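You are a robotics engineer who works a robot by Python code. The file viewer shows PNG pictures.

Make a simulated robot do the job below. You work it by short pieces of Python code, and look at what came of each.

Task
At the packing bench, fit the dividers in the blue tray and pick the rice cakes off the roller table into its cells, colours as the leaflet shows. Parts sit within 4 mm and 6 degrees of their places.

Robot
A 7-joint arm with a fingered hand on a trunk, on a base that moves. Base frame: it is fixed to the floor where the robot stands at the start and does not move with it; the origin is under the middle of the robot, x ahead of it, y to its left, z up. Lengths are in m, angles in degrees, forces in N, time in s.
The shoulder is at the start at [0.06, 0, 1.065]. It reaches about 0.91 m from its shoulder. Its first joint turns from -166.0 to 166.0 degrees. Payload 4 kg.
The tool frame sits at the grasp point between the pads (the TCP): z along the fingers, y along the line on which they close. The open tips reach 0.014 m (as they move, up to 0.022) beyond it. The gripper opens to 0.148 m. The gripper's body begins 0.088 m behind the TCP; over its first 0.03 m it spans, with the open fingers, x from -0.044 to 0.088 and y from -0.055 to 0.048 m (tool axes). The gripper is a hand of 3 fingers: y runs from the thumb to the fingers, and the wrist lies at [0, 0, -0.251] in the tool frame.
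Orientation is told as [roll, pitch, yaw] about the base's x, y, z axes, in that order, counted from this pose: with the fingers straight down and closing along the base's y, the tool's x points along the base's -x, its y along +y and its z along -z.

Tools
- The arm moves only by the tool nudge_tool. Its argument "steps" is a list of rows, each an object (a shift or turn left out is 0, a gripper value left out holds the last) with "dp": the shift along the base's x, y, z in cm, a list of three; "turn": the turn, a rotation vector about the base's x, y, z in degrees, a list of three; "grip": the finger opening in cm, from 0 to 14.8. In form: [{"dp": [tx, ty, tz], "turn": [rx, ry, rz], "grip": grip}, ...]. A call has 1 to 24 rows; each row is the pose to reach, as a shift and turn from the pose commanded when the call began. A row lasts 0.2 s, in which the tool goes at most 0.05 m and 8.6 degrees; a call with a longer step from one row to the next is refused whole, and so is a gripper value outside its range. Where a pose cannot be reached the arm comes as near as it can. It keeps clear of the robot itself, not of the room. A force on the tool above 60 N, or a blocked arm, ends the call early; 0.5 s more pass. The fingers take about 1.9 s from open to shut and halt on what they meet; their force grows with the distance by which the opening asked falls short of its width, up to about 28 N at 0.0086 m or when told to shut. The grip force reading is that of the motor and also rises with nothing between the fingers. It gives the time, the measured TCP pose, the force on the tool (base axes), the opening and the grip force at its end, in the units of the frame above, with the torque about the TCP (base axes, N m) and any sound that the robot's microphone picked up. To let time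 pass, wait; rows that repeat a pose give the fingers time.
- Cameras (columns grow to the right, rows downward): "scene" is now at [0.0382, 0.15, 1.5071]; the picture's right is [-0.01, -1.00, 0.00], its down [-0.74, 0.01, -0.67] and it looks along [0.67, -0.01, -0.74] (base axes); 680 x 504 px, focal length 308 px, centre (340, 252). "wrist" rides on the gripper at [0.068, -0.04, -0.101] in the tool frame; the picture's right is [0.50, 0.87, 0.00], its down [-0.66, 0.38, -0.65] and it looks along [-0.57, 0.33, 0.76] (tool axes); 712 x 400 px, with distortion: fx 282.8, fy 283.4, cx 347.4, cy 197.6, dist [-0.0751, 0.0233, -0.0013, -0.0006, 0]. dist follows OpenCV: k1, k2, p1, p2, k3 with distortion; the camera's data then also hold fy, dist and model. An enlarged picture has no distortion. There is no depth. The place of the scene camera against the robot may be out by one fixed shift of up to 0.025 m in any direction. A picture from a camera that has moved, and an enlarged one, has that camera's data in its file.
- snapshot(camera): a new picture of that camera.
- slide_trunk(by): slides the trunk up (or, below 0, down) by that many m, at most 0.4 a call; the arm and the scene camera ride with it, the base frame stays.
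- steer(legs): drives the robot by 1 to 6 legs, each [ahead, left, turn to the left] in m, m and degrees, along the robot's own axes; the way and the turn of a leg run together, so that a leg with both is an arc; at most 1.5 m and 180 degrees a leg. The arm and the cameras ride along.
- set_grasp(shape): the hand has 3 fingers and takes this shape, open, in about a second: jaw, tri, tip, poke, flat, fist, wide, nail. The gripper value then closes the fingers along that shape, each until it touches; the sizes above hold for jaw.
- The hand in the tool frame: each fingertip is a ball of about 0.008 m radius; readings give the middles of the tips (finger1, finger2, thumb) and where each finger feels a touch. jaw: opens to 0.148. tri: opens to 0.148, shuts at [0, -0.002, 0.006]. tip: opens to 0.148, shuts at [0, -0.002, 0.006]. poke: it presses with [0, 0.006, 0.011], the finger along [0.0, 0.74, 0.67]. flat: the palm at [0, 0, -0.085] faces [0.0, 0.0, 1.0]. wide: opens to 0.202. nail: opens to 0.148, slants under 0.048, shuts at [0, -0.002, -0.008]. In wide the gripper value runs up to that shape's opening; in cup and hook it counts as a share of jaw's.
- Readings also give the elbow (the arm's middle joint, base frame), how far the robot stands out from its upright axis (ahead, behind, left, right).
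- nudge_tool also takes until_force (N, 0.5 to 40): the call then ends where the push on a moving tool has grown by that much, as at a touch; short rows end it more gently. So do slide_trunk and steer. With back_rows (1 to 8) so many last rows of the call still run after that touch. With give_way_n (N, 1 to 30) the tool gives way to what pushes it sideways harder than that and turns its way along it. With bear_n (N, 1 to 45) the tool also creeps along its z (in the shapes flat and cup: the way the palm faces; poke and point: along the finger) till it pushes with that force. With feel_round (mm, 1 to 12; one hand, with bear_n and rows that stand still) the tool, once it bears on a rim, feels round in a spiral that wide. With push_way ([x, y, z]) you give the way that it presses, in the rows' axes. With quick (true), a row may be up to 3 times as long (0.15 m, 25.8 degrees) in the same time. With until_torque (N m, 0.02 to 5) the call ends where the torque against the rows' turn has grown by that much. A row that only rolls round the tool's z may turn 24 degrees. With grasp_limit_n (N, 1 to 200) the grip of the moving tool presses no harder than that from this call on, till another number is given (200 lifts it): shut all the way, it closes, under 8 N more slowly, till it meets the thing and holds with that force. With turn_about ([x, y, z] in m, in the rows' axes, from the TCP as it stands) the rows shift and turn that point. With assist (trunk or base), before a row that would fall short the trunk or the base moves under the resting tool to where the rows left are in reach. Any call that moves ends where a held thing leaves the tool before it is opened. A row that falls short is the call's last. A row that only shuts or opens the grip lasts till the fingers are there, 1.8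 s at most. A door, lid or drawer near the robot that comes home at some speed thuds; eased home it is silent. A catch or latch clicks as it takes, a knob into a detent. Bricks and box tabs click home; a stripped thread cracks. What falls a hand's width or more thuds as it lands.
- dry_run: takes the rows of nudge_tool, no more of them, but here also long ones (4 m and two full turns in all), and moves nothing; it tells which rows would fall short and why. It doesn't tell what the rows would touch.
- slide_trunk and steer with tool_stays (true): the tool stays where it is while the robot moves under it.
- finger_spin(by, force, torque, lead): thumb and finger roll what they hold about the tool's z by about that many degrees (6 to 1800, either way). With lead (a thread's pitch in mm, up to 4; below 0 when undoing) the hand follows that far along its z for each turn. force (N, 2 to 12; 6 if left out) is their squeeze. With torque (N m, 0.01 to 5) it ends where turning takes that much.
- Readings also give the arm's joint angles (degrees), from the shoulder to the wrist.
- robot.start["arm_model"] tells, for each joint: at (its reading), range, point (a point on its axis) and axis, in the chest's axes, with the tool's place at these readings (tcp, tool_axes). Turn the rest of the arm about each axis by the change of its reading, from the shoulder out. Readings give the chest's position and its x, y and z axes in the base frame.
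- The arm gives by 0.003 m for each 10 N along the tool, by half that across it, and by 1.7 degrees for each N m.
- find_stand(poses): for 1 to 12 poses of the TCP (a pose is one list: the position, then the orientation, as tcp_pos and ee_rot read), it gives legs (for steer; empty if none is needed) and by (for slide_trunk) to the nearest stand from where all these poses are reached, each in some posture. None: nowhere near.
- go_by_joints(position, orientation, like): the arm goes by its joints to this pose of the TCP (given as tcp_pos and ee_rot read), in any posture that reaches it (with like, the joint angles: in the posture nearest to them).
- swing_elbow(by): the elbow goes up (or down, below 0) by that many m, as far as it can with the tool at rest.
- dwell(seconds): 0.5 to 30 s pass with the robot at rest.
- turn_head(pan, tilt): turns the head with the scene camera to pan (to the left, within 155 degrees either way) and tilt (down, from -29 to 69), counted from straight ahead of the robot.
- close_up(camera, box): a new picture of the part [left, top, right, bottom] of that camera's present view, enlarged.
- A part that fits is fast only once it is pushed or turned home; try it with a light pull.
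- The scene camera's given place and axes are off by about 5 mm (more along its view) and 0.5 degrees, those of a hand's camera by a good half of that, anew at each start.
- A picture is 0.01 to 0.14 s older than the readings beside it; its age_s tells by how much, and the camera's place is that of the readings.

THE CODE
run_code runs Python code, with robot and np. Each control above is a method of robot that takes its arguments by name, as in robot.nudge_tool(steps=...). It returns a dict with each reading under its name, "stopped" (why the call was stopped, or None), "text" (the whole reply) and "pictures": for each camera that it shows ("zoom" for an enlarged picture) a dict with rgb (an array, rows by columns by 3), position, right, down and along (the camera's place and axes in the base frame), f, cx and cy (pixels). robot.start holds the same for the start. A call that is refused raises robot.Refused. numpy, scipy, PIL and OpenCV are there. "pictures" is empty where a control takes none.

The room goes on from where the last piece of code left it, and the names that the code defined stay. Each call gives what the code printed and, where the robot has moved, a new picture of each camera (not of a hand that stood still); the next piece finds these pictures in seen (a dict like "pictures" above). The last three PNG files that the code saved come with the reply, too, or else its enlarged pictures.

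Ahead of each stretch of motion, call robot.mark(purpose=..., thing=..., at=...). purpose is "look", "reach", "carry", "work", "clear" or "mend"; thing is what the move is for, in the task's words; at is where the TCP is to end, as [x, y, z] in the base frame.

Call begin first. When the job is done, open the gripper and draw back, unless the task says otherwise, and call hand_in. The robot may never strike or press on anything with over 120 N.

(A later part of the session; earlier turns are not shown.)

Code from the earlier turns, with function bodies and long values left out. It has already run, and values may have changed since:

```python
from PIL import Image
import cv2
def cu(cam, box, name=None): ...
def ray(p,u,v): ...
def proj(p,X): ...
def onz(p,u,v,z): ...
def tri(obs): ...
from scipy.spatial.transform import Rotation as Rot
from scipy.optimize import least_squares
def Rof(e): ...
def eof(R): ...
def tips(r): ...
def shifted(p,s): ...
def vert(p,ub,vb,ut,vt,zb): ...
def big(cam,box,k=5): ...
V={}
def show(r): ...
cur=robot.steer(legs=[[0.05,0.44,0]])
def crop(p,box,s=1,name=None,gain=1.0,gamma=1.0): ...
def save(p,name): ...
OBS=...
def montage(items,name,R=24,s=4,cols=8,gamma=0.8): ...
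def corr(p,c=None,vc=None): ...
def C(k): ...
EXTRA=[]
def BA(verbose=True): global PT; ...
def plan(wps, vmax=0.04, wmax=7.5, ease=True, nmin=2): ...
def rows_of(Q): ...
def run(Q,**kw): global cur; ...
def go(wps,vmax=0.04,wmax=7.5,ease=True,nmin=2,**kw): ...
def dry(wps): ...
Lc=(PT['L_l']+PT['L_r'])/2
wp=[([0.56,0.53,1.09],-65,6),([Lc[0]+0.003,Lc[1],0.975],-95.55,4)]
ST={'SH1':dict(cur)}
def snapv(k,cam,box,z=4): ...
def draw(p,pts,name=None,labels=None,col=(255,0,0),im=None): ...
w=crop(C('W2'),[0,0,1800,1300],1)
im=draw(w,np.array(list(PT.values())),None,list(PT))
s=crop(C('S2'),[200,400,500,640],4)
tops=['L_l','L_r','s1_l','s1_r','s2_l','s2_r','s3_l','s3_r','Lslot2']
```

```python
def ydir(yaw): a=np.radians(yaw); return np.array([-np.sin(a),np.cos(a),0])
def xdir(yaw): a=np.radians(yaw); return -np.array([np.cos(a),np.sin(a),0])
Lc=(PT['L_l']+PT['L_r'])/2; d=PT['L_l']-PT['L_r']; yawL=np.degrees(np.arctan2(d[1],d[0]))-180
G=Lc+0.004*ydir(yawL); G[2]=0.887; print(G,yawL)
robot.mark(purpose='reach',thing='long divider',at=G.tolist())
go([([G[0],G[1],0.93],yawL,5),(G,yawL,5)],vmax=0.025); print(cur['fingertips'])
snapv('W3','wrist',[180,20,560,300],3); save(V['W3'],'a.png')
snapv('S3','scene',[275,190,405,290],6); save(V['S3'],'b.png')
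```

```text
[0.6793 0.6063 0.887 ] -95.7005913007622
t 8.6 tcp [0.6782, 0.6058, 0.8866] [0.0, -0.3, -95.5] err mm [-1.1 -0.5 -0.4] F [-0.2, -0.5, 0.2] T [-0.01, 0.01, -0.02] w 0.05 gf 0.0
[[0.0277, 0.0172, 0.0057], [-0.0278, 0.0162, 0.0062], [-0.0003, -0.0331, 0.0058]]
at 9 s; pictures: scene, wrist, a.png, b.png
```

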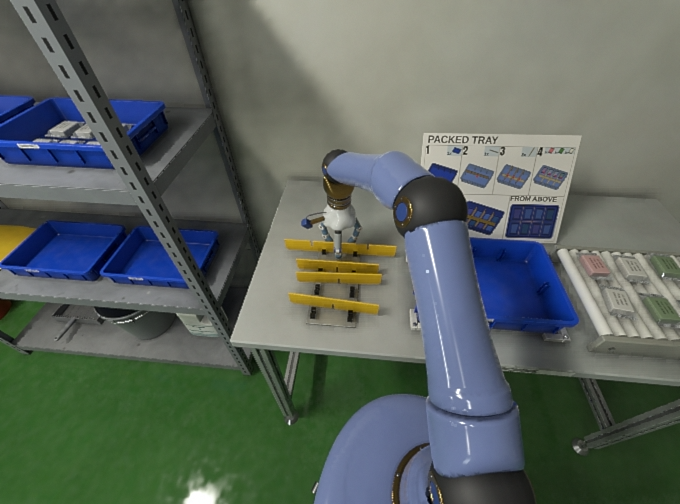

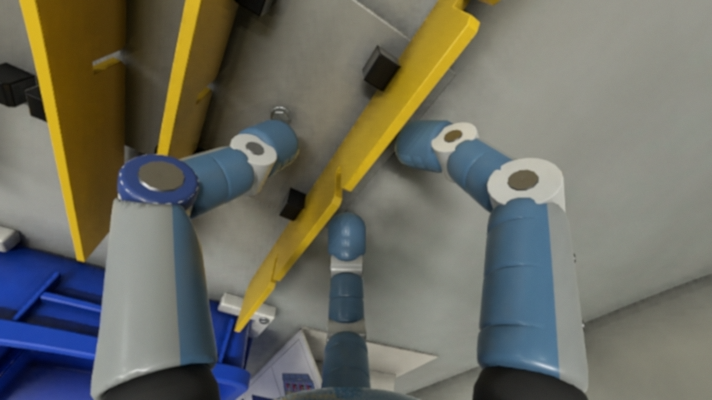

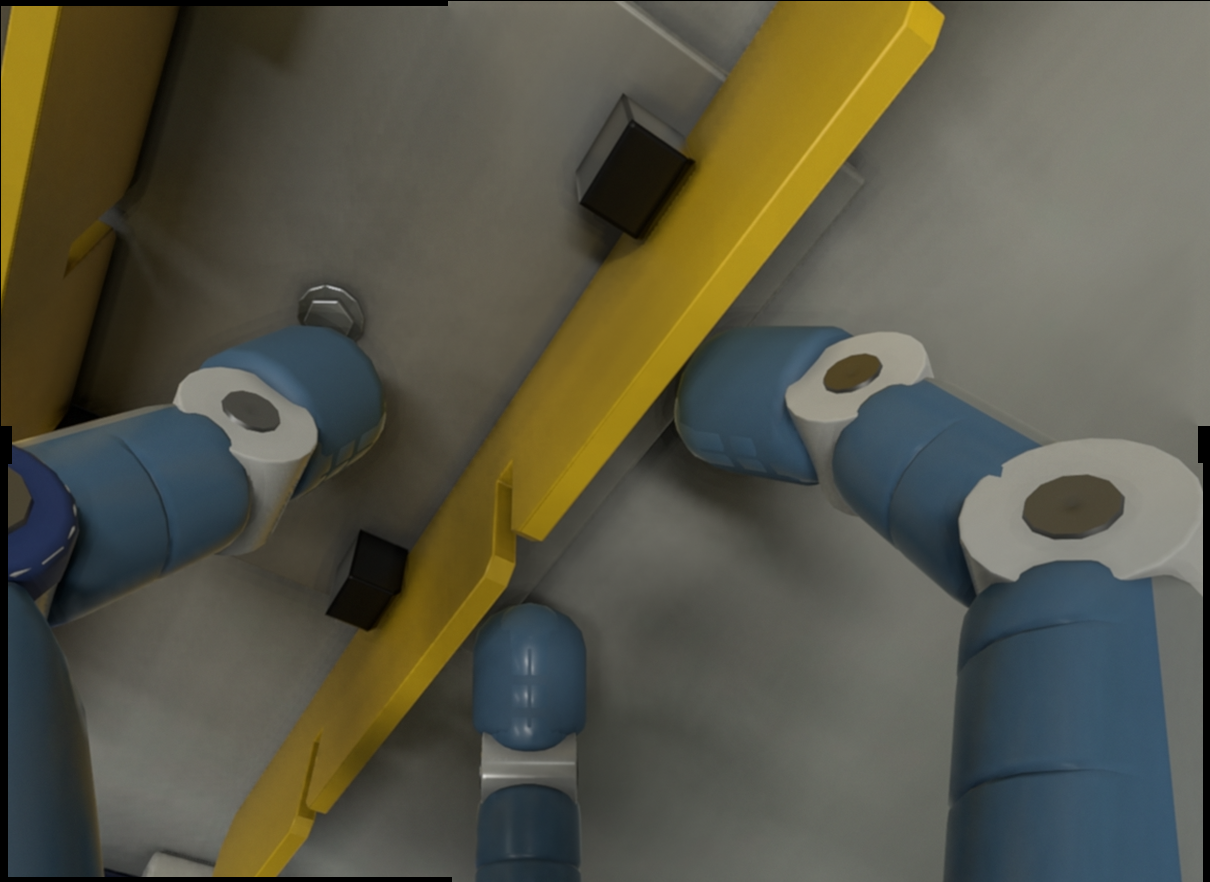

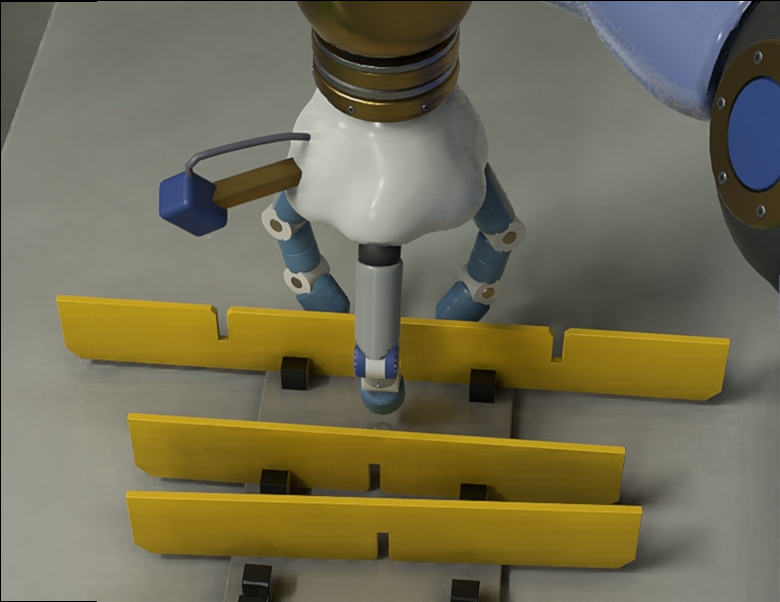

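```python
def totool(X,st=None):
    st=st or cur; return (np.atleast_2d(X)-np.array(st['tcp_pos']))@Rof(st['ee_rot'])
w=C('W3')
for uv in [(922,48),(535,534),(498,583),(318,808),(300,833),(700,335)]:
    X=onz(w,*uv,0.8974); print(uv,X,totool(X))
robot.mark(purpose='reach',thing='long divider',at=G.tolist())
run([np.r_[G,0,0,yawL,0.0]],grasp_limit_n=14); print(cur['text'])
snapv('W4','wrist',[180,20,560,300],3); save(V['W4'],'a.png')
```

```text
(922, 48) [0.6857 0.6806 0.8974] [[ 0.0751  0.0003 -0.0112]]
(535, 534) [0.678  0.6131 0.8974] [[ 0.0072 -0.0009 -0.0108]]
(498, 583) [0.677  0.6026 0.8974] [[-0.0034 -0.0009 -0.0108]]
(318, 808) [0.6692 0.5351 0.8974] [[-0.0713 -0.0022 -0.0104]]
(300, 833) [0.6684 0.525  0.8974] [[-0.0814 -0.002  -0.0104]]
(700, 335) [0.6826 0.6477 0.8974] [[ 0.0421  0.0004 -0.011 ]]
t 10.7 tcp [0.6786, 0.6056, 0.8864] [0.0, -0.2, -95.5] err mm [-0.7 -0.7 -0.6] F [0.2, -1.0, 1.1] T [0.02, 0.0, -0.02] w 0.0025 gf 13.5
time_s: 10.7
tcp_pos: [0.6786, 0.6056, 0.8864]
ee_rot: [0.0, -0.2, -95.5]
force: [0.2, -1.0, 1.1]
mean force: [0.17, -0.21, 0.05]
torque: [0.02, 0.0, -0.02]
width: 0.0025
grip_force: 13.5
shape: jaw
fingertips: [[0.0059, 0.0038, 0.0046], [-0.0054, 0.0042, 0.0048], [-0.0005, -0.0081, 0.0052]]
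touch: [-, -, [-0.0003, -0.0043, 0.0059]]
joint angles: [-4.6, 52.4, 20.4, 65.6, -18.0, 65.0, 30.8]
elbow: [0.3982, 0.4841, 1.2437]
joints allow a turn about the tool's z of: [170.0, -220.0]
trunk travel left (down, up): [-0.5, 0.09]
robot x, y, heading: [0.0481, 0.4471, -0.1]
stands out: [0.68, 0.303, 0.329, 0.279]
chest position: [0.0514, 0.4493, 1.0653]
chest axes: [[1.0, -0.0001, -0.0002], [0.0001, 1.0, 0.0], [0.0002, 0.0, 1.0]]
head pan, tilt: [-0.6, 47.7]
at 11 s; pictures: scene, wrist, a.png
```

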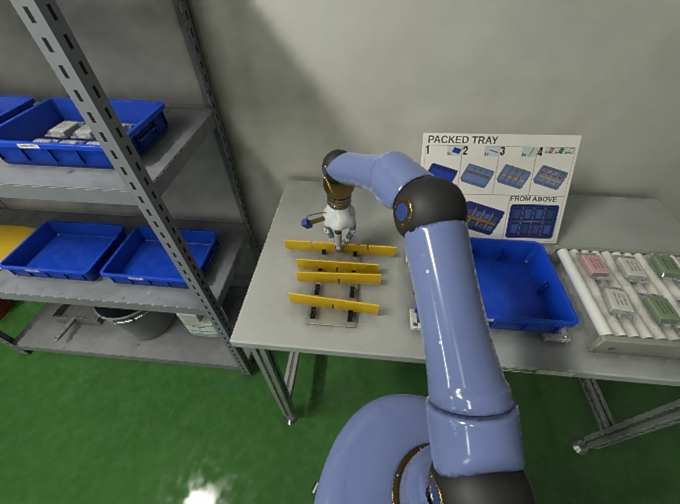

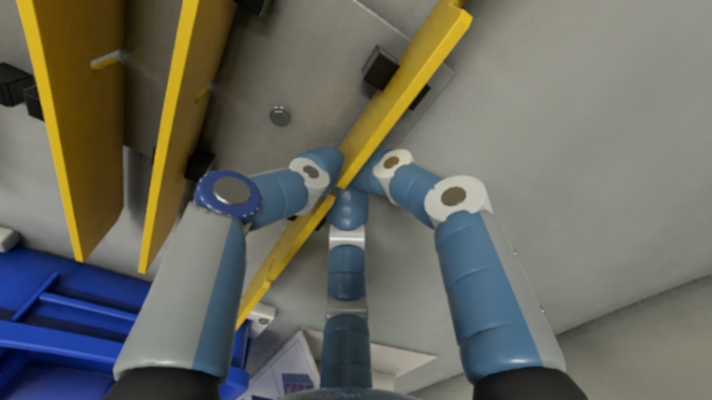

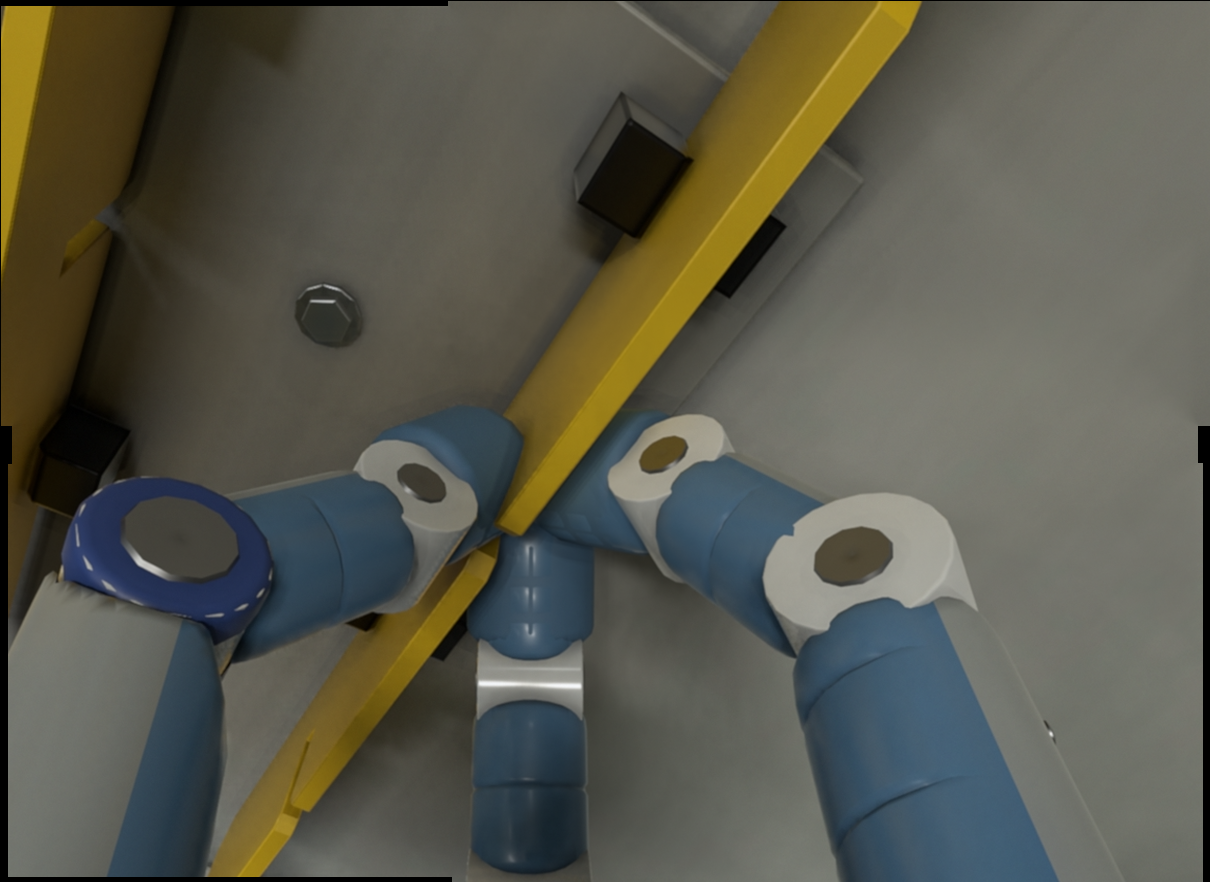

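```python
w=C('W4')
for uv in [(888,35),(513,527),(476,577),(303,806),(286,831)]:
    X=onz(w,*uv,0.8974); print(uv,X,totool(X))
snapv('S4','scene',[275,190,405,290],6)
robot.mark(purpose='carry',thing='long divider',at=[0.545,0.25,0.887])
go([(G+[0,0,0.008],yawL,0)],vmax=0.005,ease=False); print(cur['text'])
snapv('W5','wrist',[180,20,560,300],3); save(V['W5'],'a.png')
snapv('S5','scene',[275,190,405,290],6); Image.fromarray(np.hstack([V['S4']['rgb'],V['S5']['rgb']])).save('b.png')
```

```text
(888, 35) [0.6825 0.6799 0.8974] [[ 0.0743 -0.0033 -0.0113]]
(513, 527) [0.675  0.6129 0.8974] [[ 0.0069 -0.0043 -0.011 ]]
(476, 577) [0.674  0.6023 0.8974] [[-0.0037 -0.0043 -0.011 ]]
(303, 806) [0.6667 0.5347 0.8974] [[-0.0718 -0.005  -0.0107]]
(286, 831) [0.666  0.5248 0.8974] [[-0.0817 -0.0048 -0.0107]]
t 11.6 tcp [0.6798, 0.6054, 0.8951] [0.0, -0.2, -95.5] err mm [ 0.5 -0.9  0.1] F [0.6, 0.9, -0.6] T [-0.02, -0.02, 0.02] w 0.0001 gf 14.5
time_s: 11.6
tcp_pos: [0.6798, 0.6054, 0.8951]
ee_rot: [0.0, -0.2, -95.5]
force: [0.6, 0.9, -0.6]
torque: [-0.02, -0.02, 0.02]
width: 0.0001
grip_force: 14.5
shape: jaw
fingertips: [[0.0059, 0.0035, 0.0059], [-0.0072, 0.0041, 0.0047], [0.0, -0.0079, 0.0056]]
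touch: [-, -, [0.0, -0.0056, 0.0053]]
joint angles: [-4.6, 51.8, 20.5, 65.1, -17.8, 66.0, 30.6]
elbow: [0.3925, 0.4838, 1.2452]
joints allow a turn about the tool's z of: [170.0, -220.0]
trunk travel left (down, up): [-0.5, 0.09]
robot x, y, heading: [0.0481, 0.4471, -0.1]
stands out: [0.68, 0.303, 0.329, 0.279]
chest position: [0.0514, 0.4494, 1.0653]
chest axes: [[1.0, 0.0, -0.0002], [0.0, 1.0, -0.0001], [0.0002, 0.0001, 1.0]]
head pan, tilt: [-0.6, 47.7]
at 12 s; pictures: scene, wrist, a.png, b.png
```

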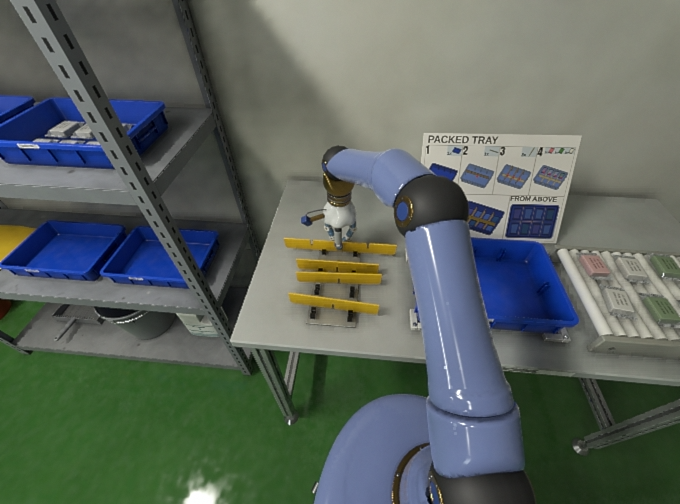

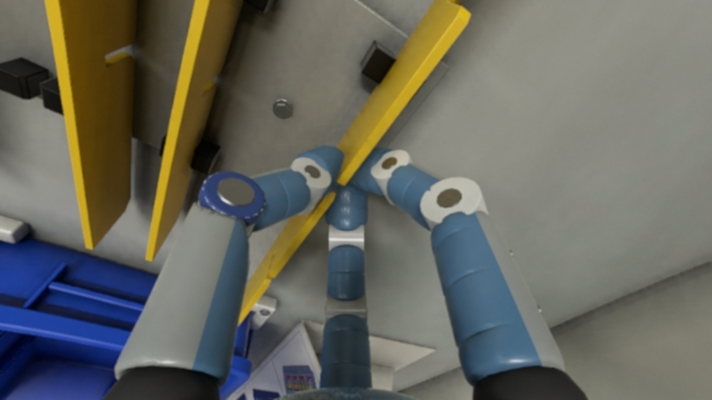

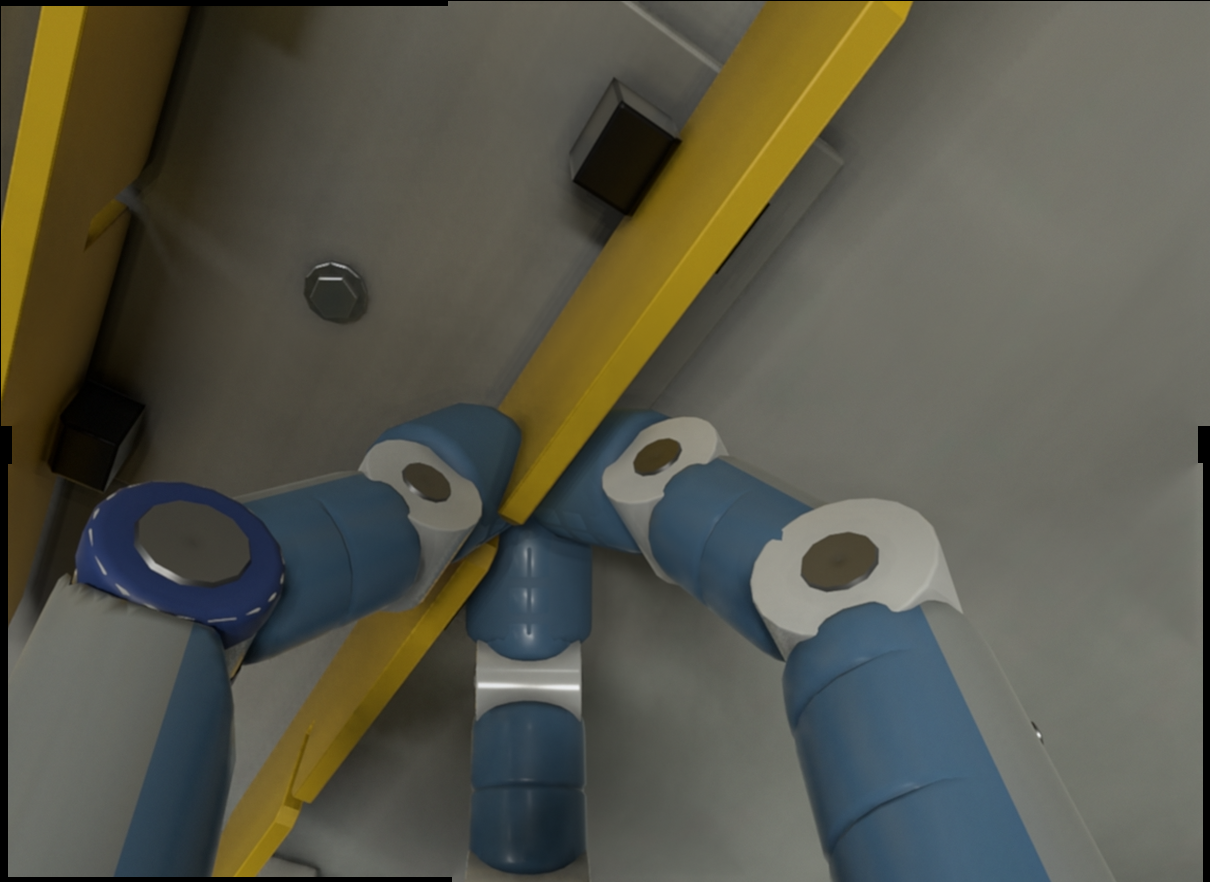

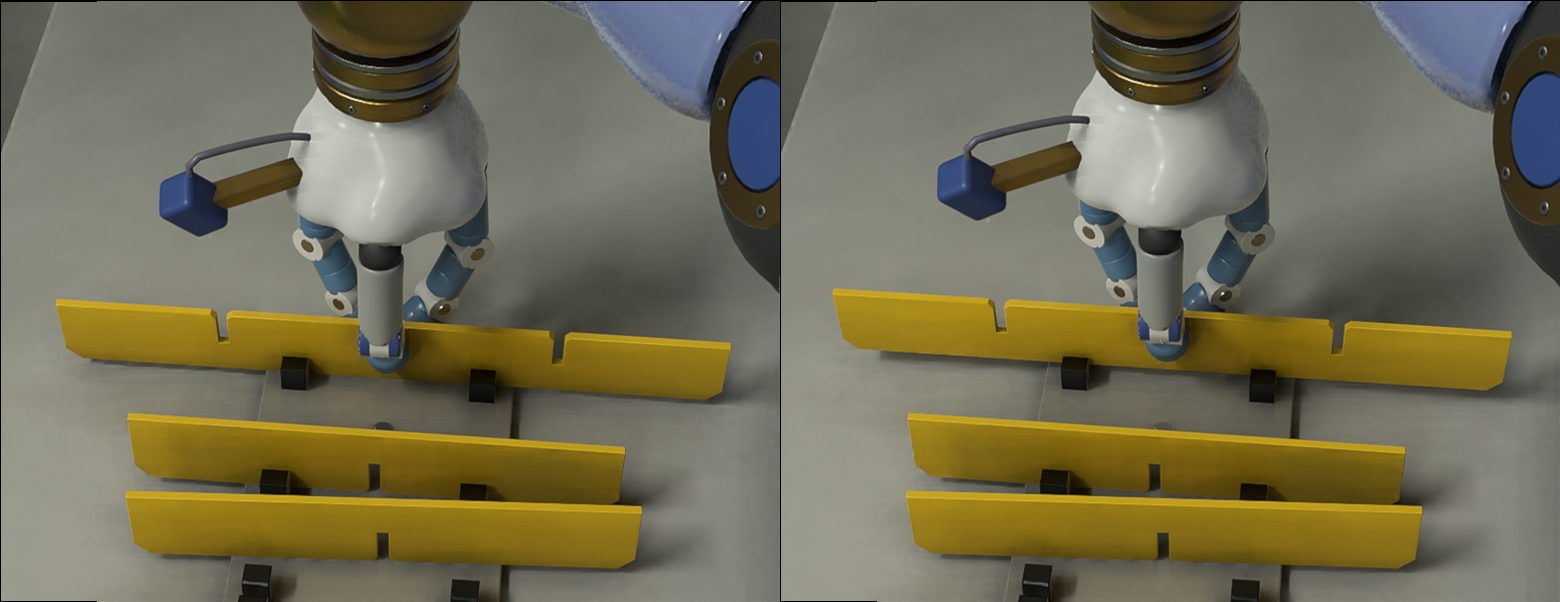

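```python
import time
time.sleep(2)
r_=robot.snapshot(camera='wrist'); print(r_['text'])
snapv('W6','wrist',[180,20,560,300],3)
a=V['W5']['rgb'].astype(int); b=V['W6']['rgb'].astype(int)
Image.fromarray(np.clip(128+2*(a-b),0,255).astype(np.uint8)).save('a.png')
z=cu('wrist',[290,135,410,235],'b.png')
```

```text
taken
at 12 s; pictures: a.png, b.png
```

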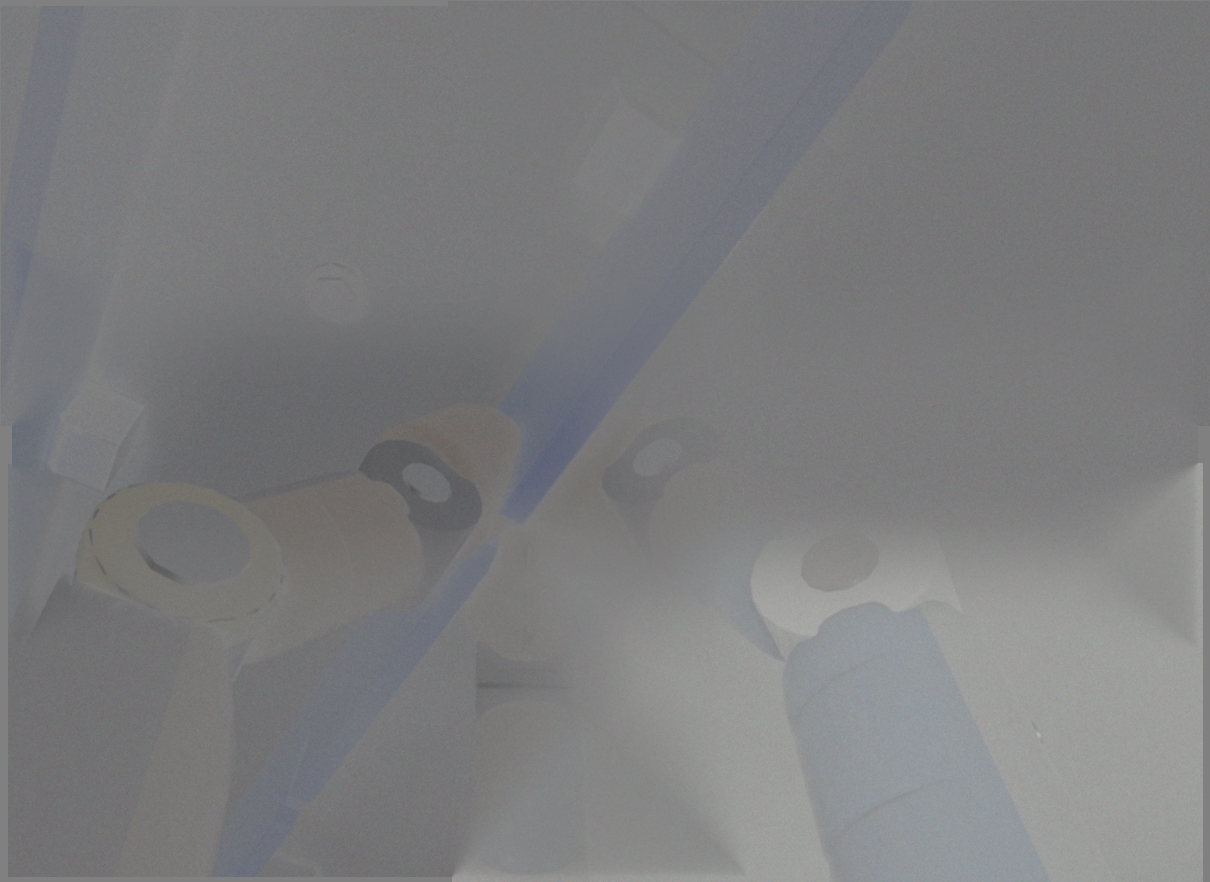

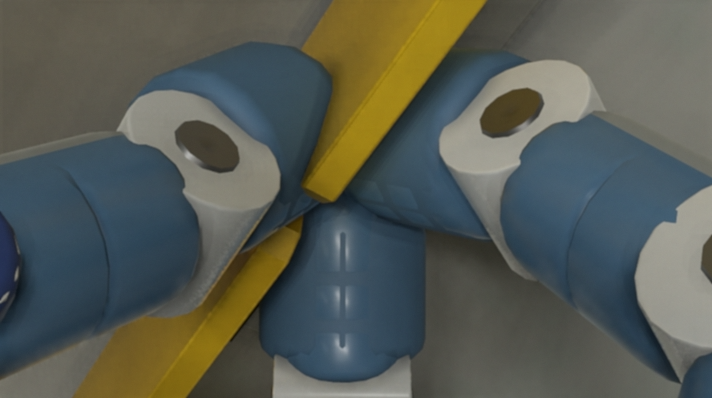

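```python
go([([G[0],G[1],0.965],yawL,0)],vmax=0.015); print(cur['fingertips'],cur.get('touch'))
snapv('W6','wrist',[180,0,560,380],3); save(V['W6'],'a.png')
snapv('S6','scene',[270,170,410,270],6); save(V['S6'],'b.png')
```

```text
t 13.5 tcp [0.6802, 0.6055, 0.966] [0.0, -0.2, -95.5] err mm [ 0.9 -0.8  1. ] F [-0.1, -0.4, -0.7] T [0.04, -0.01, -0.01] w 0.0001 gf 14.2
[[0.005, 0.0031, 0.0059], [-0.0061, 0.003, 0.0049], [-0.0002, -0.0053, 0.0064]] [None, None, [-0.0005, -0.0065, 0.0077]]
at 13 s; pictures: scene, wrist, a.png, b.png
```

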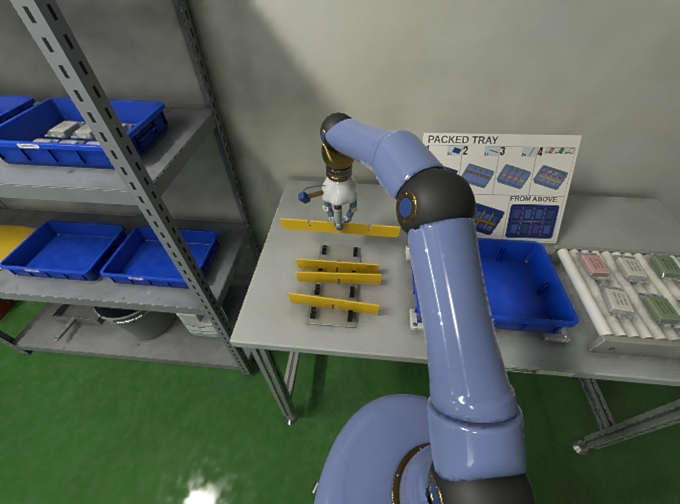

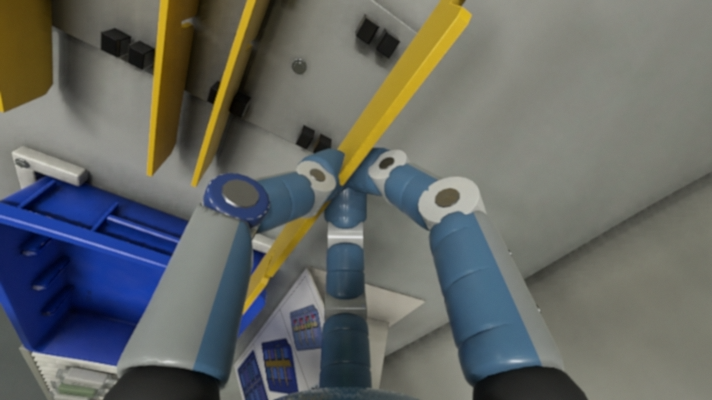

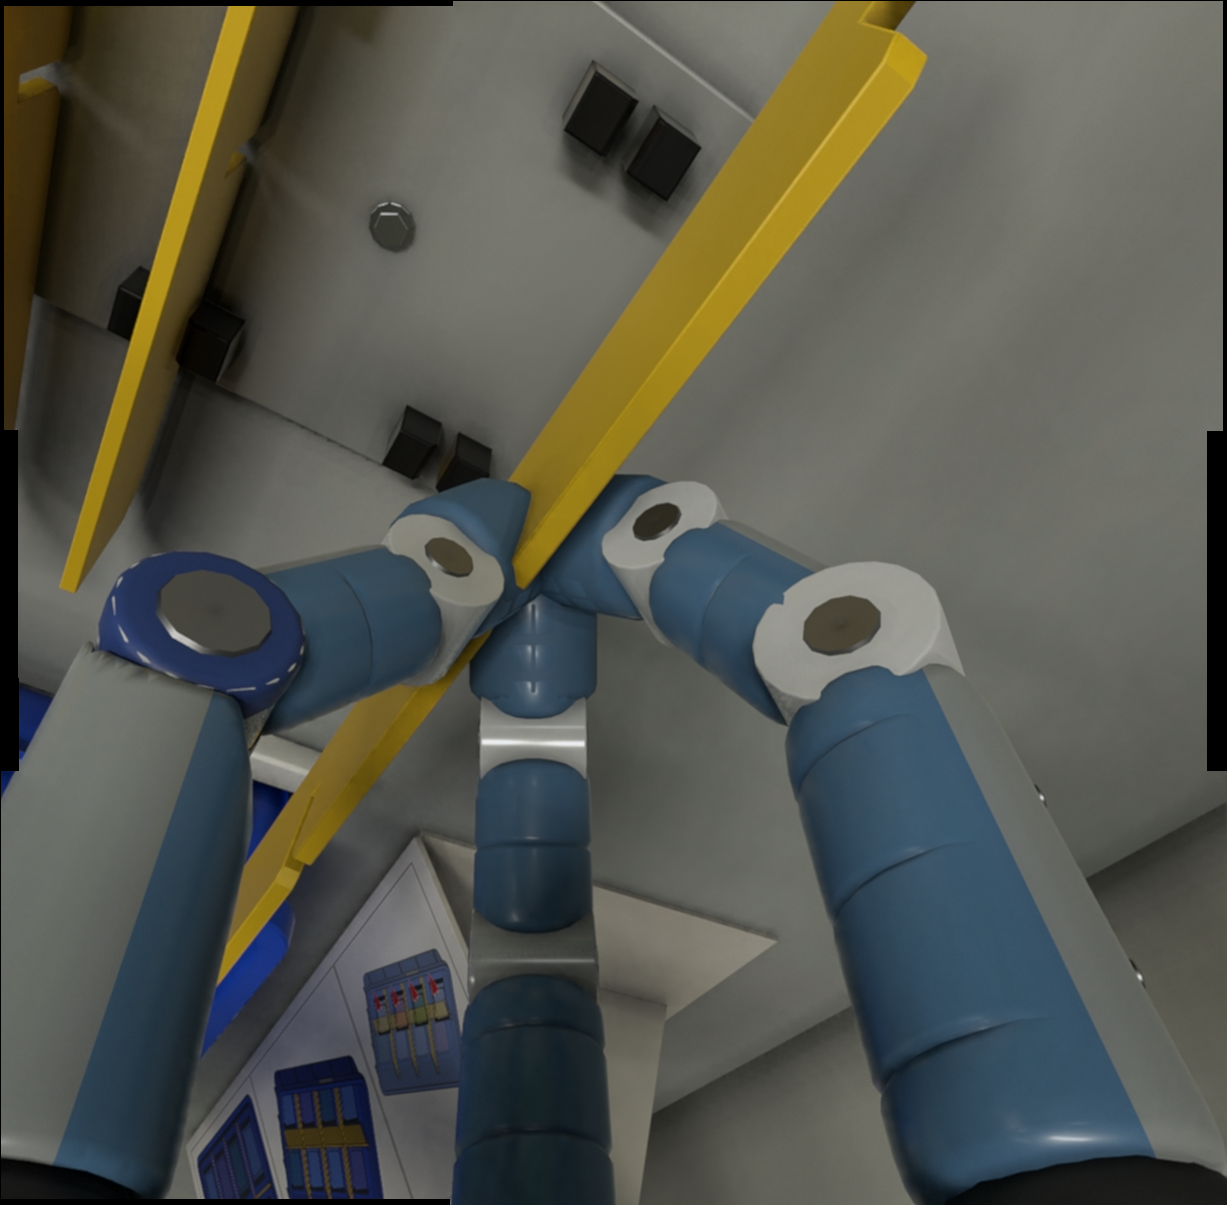

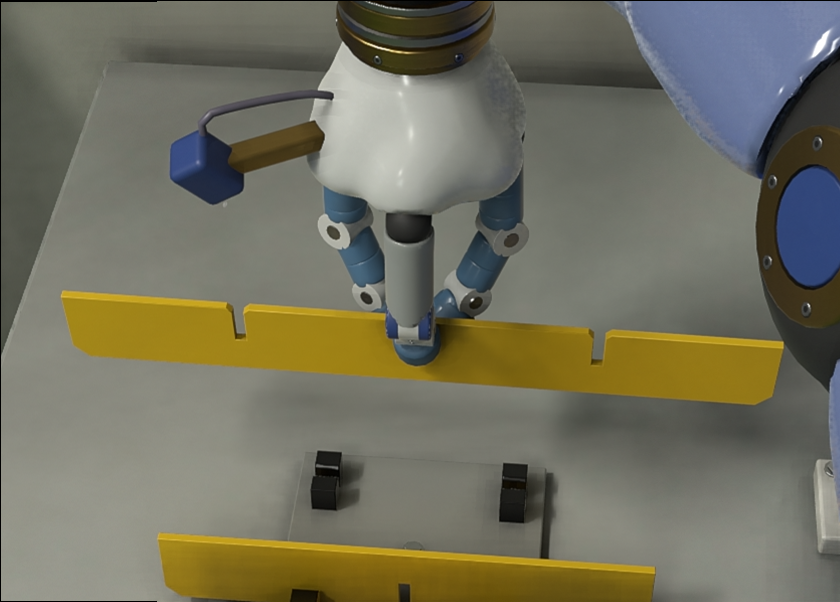

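```python
from scipy.ndimage import map_coordinates
DIM=dict(L=0.315,S=0.22,H=0.04,t=0.0035,sw=0.0048,cb=0.006,ch=0.006,tc=0.003)
def outline(kind,D=DIM):
    H,sw,cb,ch,tc=D['H'],D['sw']/2,D['cb'],D['ch'],D['tc']; h=D[kind]/2
    if kind=='L':
        o=[(-h,0)]
        for c in (-0.08,0,0.08): o+=[(c-sw-tc,0),(c-sw,-tc),(c-sw,-H/2),(c+sw,-H/2),(c+sw,-tc),(c+sw+tc,0)]
        o+=[(h,0),(h,-H+ch),(h-cb,-H),(-h+cb,-H),(-h,-H+ch)]
    else:
        o=[(-h,0),(h,0),(h,-H+ch),(h-cb,-H),(sw+tc,-H),(sw,-H+tc),(sw,-H/2),(-sw,-H/2),(-sw,-H+tc),(-sw-tc,-H),(-h+cb,-H),(-h,-H+ch)]
    return np.array(o)
def verts(kind,pose,D=DIM):
    # pose: top-centre xyz, then tilt about long axis, pitch, heading of the long axis (deg)
    o=outline(kind,D); R=Rot.from_euler('xyz',pose[3:6],degrees=True).as_matrix()
    v=np.vstack([np.c_[o[:,0],np.full(len(o),s*D['t']/2),o[:,1]] for s in (-1,1)])
    return pose[:3]+v@R.T
def edges_of(n): return [(i,(i+1)%n) for i in range(n)]+[(n+i,n+(i+1)%n) for i in range(n)]+[(i,n+i) for i in range(n)]
def yel(p):
    a=p['rgb'].astype(np.float32); return (np.minimum(a[...,0],a[...,1]*1.25)-a[...,2])/(a.max(2)+12)
def fitplate(kind,pose,views,free=(),D=None,srch=(14,7,4),name=None,prior=None,mask=None):
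    D=dict(D or DIM); pose=np.array(pose,float); Y=[cv2.GaussianBlur(yel(p),(0,0),0.7) for p in views]; p0=pose.copy()
    for sr in srch:
        Vx=verts(kind,pose,D); n=len(Vx)//2; E=edges_of(n); data=[]
        for p,y in zip(views,Y):
            uv=proj(p,Vx); dep=(Vx-p['position'])@p['along']; h,w=y.shape; m=np.zeros((h,w),np.uint8)
            if dep.min()<0.008:
                uv=np.where(dep[:,None]>0.008,uv,np.nan)
            for poly in [list(range(n)),list(range(n,2*n))]+[[i,(i+1)%n,n+(i+1)%n,n+i] for i in range(n)]:
                Pp=Vx[poly]; dd=dep[poly]; out=[]
                for i in range(len(Pp)):
                    j=(i+1)%len(Pp)
                    if dd[i]>0.01: out.append(Pp[i])
                    if (dd[i]>0.01)!=(dd[j]>0.01): out.append(Pp[i]+(Pp[j]-Pp[i])*(0.01-dd[i])/(dd[j]-dd[i]))
                if len(out)>2: cv2.fillPoly(m,[np.round((proj(p,np.array(out))-0.5)*8).astype(np.int32)],1,shift=3)
            I=[];Tt=[];N=[];Q=[]
            for a,b in E:
                ln=np.linalg.norm(Vx[a]-Vx[b]); k=int(np.clip(ln/0.0015,3,60))
                for t in (np.arange(k)+0.5)/k*0.8+0.1 if ln<0.01 else (np.arange(k)+0.5)/k:
                    X=Vx[a]+(Vx[b]-Vx[a])*t
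                    if (X-p['position'])@p['along']<0.015: continue
                    q,q2=proj(p,np.array([X,X+(Vx[b]-Vx[a])/ln*1e-4])); d=q2-q; d/=np.linalg.norm(d); nn=np.array([-d[1],d[0]])
                    if not(sr+4<q[0]<w-sr-4 and sr+4<q[1]<h-sr-4): continue
                    mm=[m[int(q[1]+s*nn[1]),int(q[0]+s*nn[0])] for s in (-1.8,1.8)]
                    if mm[0]==mm[1]: continue
                    if mm[1]: nn=-nn
                    s=np.arange(-sr,sr+0.01,0.5); pr=map_coordinates(y,[q[1]-0.5+s*nn[1],q[0]-0.5+s*nn[0]],order=1)
                    c=np.where((pr[:-1]>0.38)&(pr[1:]<=0.38))[0]
                    if len(c)==0: continue
                    c=c[np.argmin(abs(s[c]))]; s0=s[c]+0.5*(pr[c]-0.38)/(pr[c]-pr[c+1])
                    e=q+s0*nn; oc=p['rgb'][int(np.clip(e[1]+3*nn[1],0,h-1)),int(np.clip(e[0]+3*nn[0],0,w-1))].astype(int)
                    if oc.max()<4: continue
                    I.append((a,b));Tt.append(t);N.append(nn);Q.append(e)
            data.append((np.array(I),np.array(Tt),np.array(N),np.array(Q)))
        def f(x):
            D2=dict(D); D2.update(zip(free,x[6:])); Vx=verts(kind,x[:6],D2); res=[]
            for p,(I,Tt,N,Q) in zip(views,data):
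                if len(I)==0: continue
                X=Vx[I[:,0]]+(Vx[I[:,1]]-Vx[I[:,0]])*Tt[:,None]; res.append(((proj(p,X)-Q)*N).sum(1))
            res.append((x[:6]-p0)/(np.array(prior) if prior is not None else np.array([.01,.01,.01,10,10,10])))
            return np.concatenate(res)
        r=least_squares(f,np.r_[pose,[D[k] for k in free]],x_scale=np.r_[[1e-3]*3,[1]*3,[1e-3]*len(free)],loss='cauchy',f_scale=max(1,sr/5))
        pose=r.x[:6]; D.update(zip(free,r.x[6:]))
    print('fit',pose,{k:round(D[k],4) for k in free},'n',[len(d[0]) for d in data],'med',np.median(abs(r.fun)).round(2))
    if name:
        ims=[]
        for p in views:
            im=p['rgb'].copy(); Vx=verts(kind,pose,D)
            for a,b in E:
                X=Vx[a]+np.linspace(0,1,20)[:,None]*(Vx[b]-Vx[a]); X=X[(X-p['position'])@p['along']>0.015]
                if len(X)>1: cv2.polylines(im,[np.round((proj(p,X)-0.5)*8).astype(np.int32)],False,(255,0,0),1,cv2.LINE_AA,3)
            ims.append(im)
        H=max(i.shape[0] for i in ims); Image.fromarray(np.hstack([np.pad(i,((0,H-i.shape[0]),(0,0),(0,0))) for i in ims])).save(name)
    return pose,D
p_rack,D1=fitplate('L',[0.6753,0.6068,0.8974,0,0,84.3],[C('S0'),C('S1'),C('W1'),C('W2')],free=('L','H','t','sw','cb','ch','tc'))
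DIM.update(D1)
pin,_=fitplate('L',[0.6755,0.607,0.975,0,0,84.3],[C('W6'),C('S6')],name='a.png',srch=(25,14,7,4))
print(totool(pin[:3]))
```

```text
fit [ 0.6768  0.6074  0.895  -0.4435  0.157  83.8313] {'L': np.float64(0.3172), 'H': np.float64(0.0399), 't': np.float64(0.0047), 'sw': np.float64(0.0048), 'cb': np.float64(0.007), 'ch': np.float64(0.0086), 'tc': np.float64(0.0011)} n [383, 474, 363, 187] med 0.54
fit [ 0.6738  0.6079  0.9734 -7.616  -0.1102 83.257 ] {} n [165, 397] med 0.32
[[ 0.0018 -0.0066 -0.0074]]
at 13 s; pictures: none, as the robot has not moved
```

```python
import inspect
def refine_edge(p,e,nn):
    s=np.arange(-4,4.01,0.5); a=p['rgb']
    pr=np.stack([map_coordinates(a[...,c],[e[1]-0.5+s*nn[1],e[0]-0.5+s*nn[0]],order=1,output=np.float32) for c in range(3)],1)
    ci,co=pr[:2].mean(0),pr[-2:].mean(0); d=co-ci
    if d@d<200: return None
    t=(pr-ci)@d/(d@d); c=np.where((t[:-1]<0.5)&(t[1:]>=0.5))[0]
    if len(c)==0: return None
    c=c[np.argmin(abs(s[c]))]; return e+nn*(s[c]+0.5*(0.5-t[c])/(t[c+1]-t[c]))
def fitplate(kind,pose,views,free=(),D=None,srch=(14,7,4),name=None,prior=None):
    D=dict(D or DIM); pose=np.array(pose,float); Y=[cv2.GaussianBlur(yel(p),(0,0),0.7) for p in views]; p0=pose.copy()
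    for sr in srch:
        Vx=verts(kind,pose,D); n=len(Vx)//2; E=edges_of(n); data=[]
        for p,y in zip(views,Y):
            dep=(Vx-p['position'])@p['along']; h,w=y.shape; m=np.zeros((h,w),np.uint8)
            for poly in [list(range(n)),list(range(n,2*n))]+[[i,(i+1)%n,n+(i+1)%n,n+i] for i in range(n)]:
                Pp=Vx[poly]; dd=dep[poly]; out=[]
                for i in range(len(Pp)):
                    j=(i+1)%len(Pp)
                    if dd[i]>0.01: out.append(Pp[i])
                    if (dd[i]>0.01)!=(dd[j]>0.01): out.append(Pp[i]+(Pp[j]-Pp[i])*(0.01-dd[i])/(dd[j]-dd[i]))
                if len(out)>2: cv2.fillPoly(m,[np.round((proj(p,np.array(out))-0.5)*8).astype(np.int32)],1,shift=3)
            I=[];Tt=[];N=[];Q=[]
            for a,b in E:
                ln=np.linalg.norm(Vx[a]-Vx[b]); k=int(np.clip(ln/0.0015,3,60))
                for t in (np.arange(k)+0.5)/k*0.8+0.1 if ln<0.01 else (np.arange(k)+0.5)/k:
                    X=Vx[a]+(Vx[b]-Vx[a])*t
                    if (X-p['position'])@p['along']<0.015: continue
                    q,q2=proj(p,np.array([X,X+(Vx[b]-Vx[a])/ln*1e-4])); d=q2-q; d/=np.linalg.norm(d); nn=np.array([-d[1],d[0]])
                    if not(sr+8<q[0]<w-sr-8 and sr+8<q[1]<h-sr-8): continue
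                    mm=[m[int(q[1]+s*nn[1]),int(q[0]+s*nn[0])] for s in (-1.8,1.8)]
                    if mm[0]==mm[1]: continue
                    if mm[1]: nn=-nn
                    s=np.arange(-sr,sr+0.01,0.5); pr=map_coordinates(y,[q[1]-0.5+s*nn[1],q[0]-0.5+s*nn[0]],order=1)
                    c=np.where((pr[:-1]>0.45)&(pr[1:]<=0.45))[0]
                    if len(c)==0: continue
                    c=c[np.argmin(abs(s[c]))]; e=q+s[c]*nn
                    oc=p['rgb'][int(np.clip(e[1]+4*nn[1],0,h-1)),int(np.clip(e[0]+4*nn[0],0,w-1))].astype(int)
                    if oc.max()<4: continue
                    e=refine_edge(p,e,nn)
                    if e is None: continue
                    I.append((a,b));Tt.append(t);N.append(nn);Q.append(e)
            data.append((np.array(I),np.array(Tt),np.array(N),np.array(Q)))
        def f(x):
            D2=dict(D); D2.update(zip(free,x[6:])); Vx=verts(kind,x[:6],D2); res=[]
            for p,(I,Tt,N,Q) in zip(views,data):
                if len(I)==0: continue
                X=Vx[I[:,0]]+(Vx[I[:,1]]-Vx[I[:,0]])*Tt[:,None]; res.append(((proj(p,X)-Q)*N).sum(1))
            res.append((x[:6]-p0)/(np.array(prior) if prior is not None else np.array([.01,.01,.01,10,10,10])))
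            return np.concatenate(res)
        r=least_squares(f,np.r_[pose,[D[k] for k in free]],x_scale=np.r_[[1e-3]*3,[1]*3,[1e-3]*len(free)],loss='cauchy',f_scale=max(1,sr/5))
        pose=r.x[:6]; D.update(zip(free,r.x[6:]))
    print('fit',pose,{k:round(float(D[k]),4) for k in free},'n',[len(d[0]) for d in data],'med',np.median(abs(r.fun)).round(2))
    if name:
        ims=[]
        for p in views:
            im=p['rgb'].copy(); Vx=verts(kind,pose,D)
            for a,b in E:
                X=Vx[a]+np.linspace(0,1,20)[:,None]*(Vx[b]-Vx[a]); X=X[(X-p['position'])@p['along']>0.015]
                if len(X)>1: cv2.polylines(im,[np.round((proj(p,X)-0.5)*8).astype(np.int32)],False,(255,0,0),1,cv2.LINE_AA,3)
            ims.append(im)
        H=max(i.shape[0] for i in ims); Image.fromarray(np.hstack([np.pad(i,((0,H-i.shape[0]),(0,0),(0,0))) for i in ims])).save('/workdir/runs/start0/'+name)
    return pose,D
DIM=dict(L=0.315,S=0.22,H=0.04,t=0.0038,sw=0.005,cb=0.007,ch=0.007,tc=0.0025)
p_rack,D1=fitplate('L',[0.6753,0.6068,0.8974,0,0,84.3],[C('S0'),C('S1'),C('W1'),C('W2')],free=('L','H','t','sw','cb','ch','tc'))
_=fitplate('L',p_rack,[C('S3'),C('W3')],free=('L','H','t','sw','cb','ch','tc'),name='b.png')
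for n in ('s1','s2','s3'):
    c=(PT[n+'_l']+PT[n+'_r'])/2; d=PT[n+'_l']-PT[n+'_r']; print(n,c,np.degrees(np.arctan2(d[1],d[0])))
    _=fitplate('S',np.r_[c,0,0,np.degrees(np.arctan2(d[1],d[0]))],[C('S0'),C('S1'),C('W1'),C('W2')],free=('S','H','t','sw','cb','ch','tc'))
pin,_=fitplate('L',[0.6755,0.607,0.975,0,0,84.3],[C('W6'),C('S6')],name='a.png',srch=(25,14,7,4))
print(totool(pin[:3]))
```

```text
fit [ 0.6765  0.6076  0.8952 -0.5617  0.1607 83.8518] {'L': 0.3172, 'H': 0.0393, 't': 0.0044, 'sw': 0.0054, 'cb': 0.0062, 'ch': 0.0096, 'tc': 0.0013} n [410, 477, 381, 186] med 0.51
fit [ 0.6807  0.607   0.8929  6.1801  0.1851 83.8629] {'L': 0.3182, 'H': 0.0391, 't': 0.0004, 'sw': 0.005, 'cb': 0.0076, 'ch': 0.0057, 'tc': 0.0028} n [476, 158] med 0.18
s1 [0.6056 0.6143 0.8973] 84.30162076909339
fit [ 0.6063  0.6144  0.8959 -0.0248  0.164  83.956 ] {'S': 0.221, 'H': 0.0389, 't': 0.0042, 'sw': 0.0047, 'cb': 0.0062, 'ch': 0.008, 'tc': 0.0032} n [189, 247, 235, 126] med 0.49
s2 [0.5671 0.6108 0.8974] 87.28847059535919
fit [ 0.5674  0.6108  0.8963  0.191   0.0772 86.9521] {'S': 0.2208, 'H': 0.0392, 't': 0.0042, 'sw': 0.0048, 'cb': 0.0063, 'ch': 0.0082, 'tc': 0.0029} n [235, 285, 255, 129] med 0.44
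s3 [0.4887 0.6252 0.8973] 80.26413772404634
fit [ 0.4887  0.625   0.8964 -0.1891  0.0943 80.012 ] {'S': 0.2211, 'H': 0.0393, 't': 0.004, 'sw': 0.005, 'cb': 0.0067, 'ch': 0.0076, 'tc': 0.0029} n [256, 295, 253, 84] med 0.34
fit [ 0.6742  0.6075  0.9734 -6.4252 -0.174  83.3351] {} n [172, 394] med 0.29
[[ 0.0014 -0.0062 -0.0074]]
at 13 s; pictures: b.png
```

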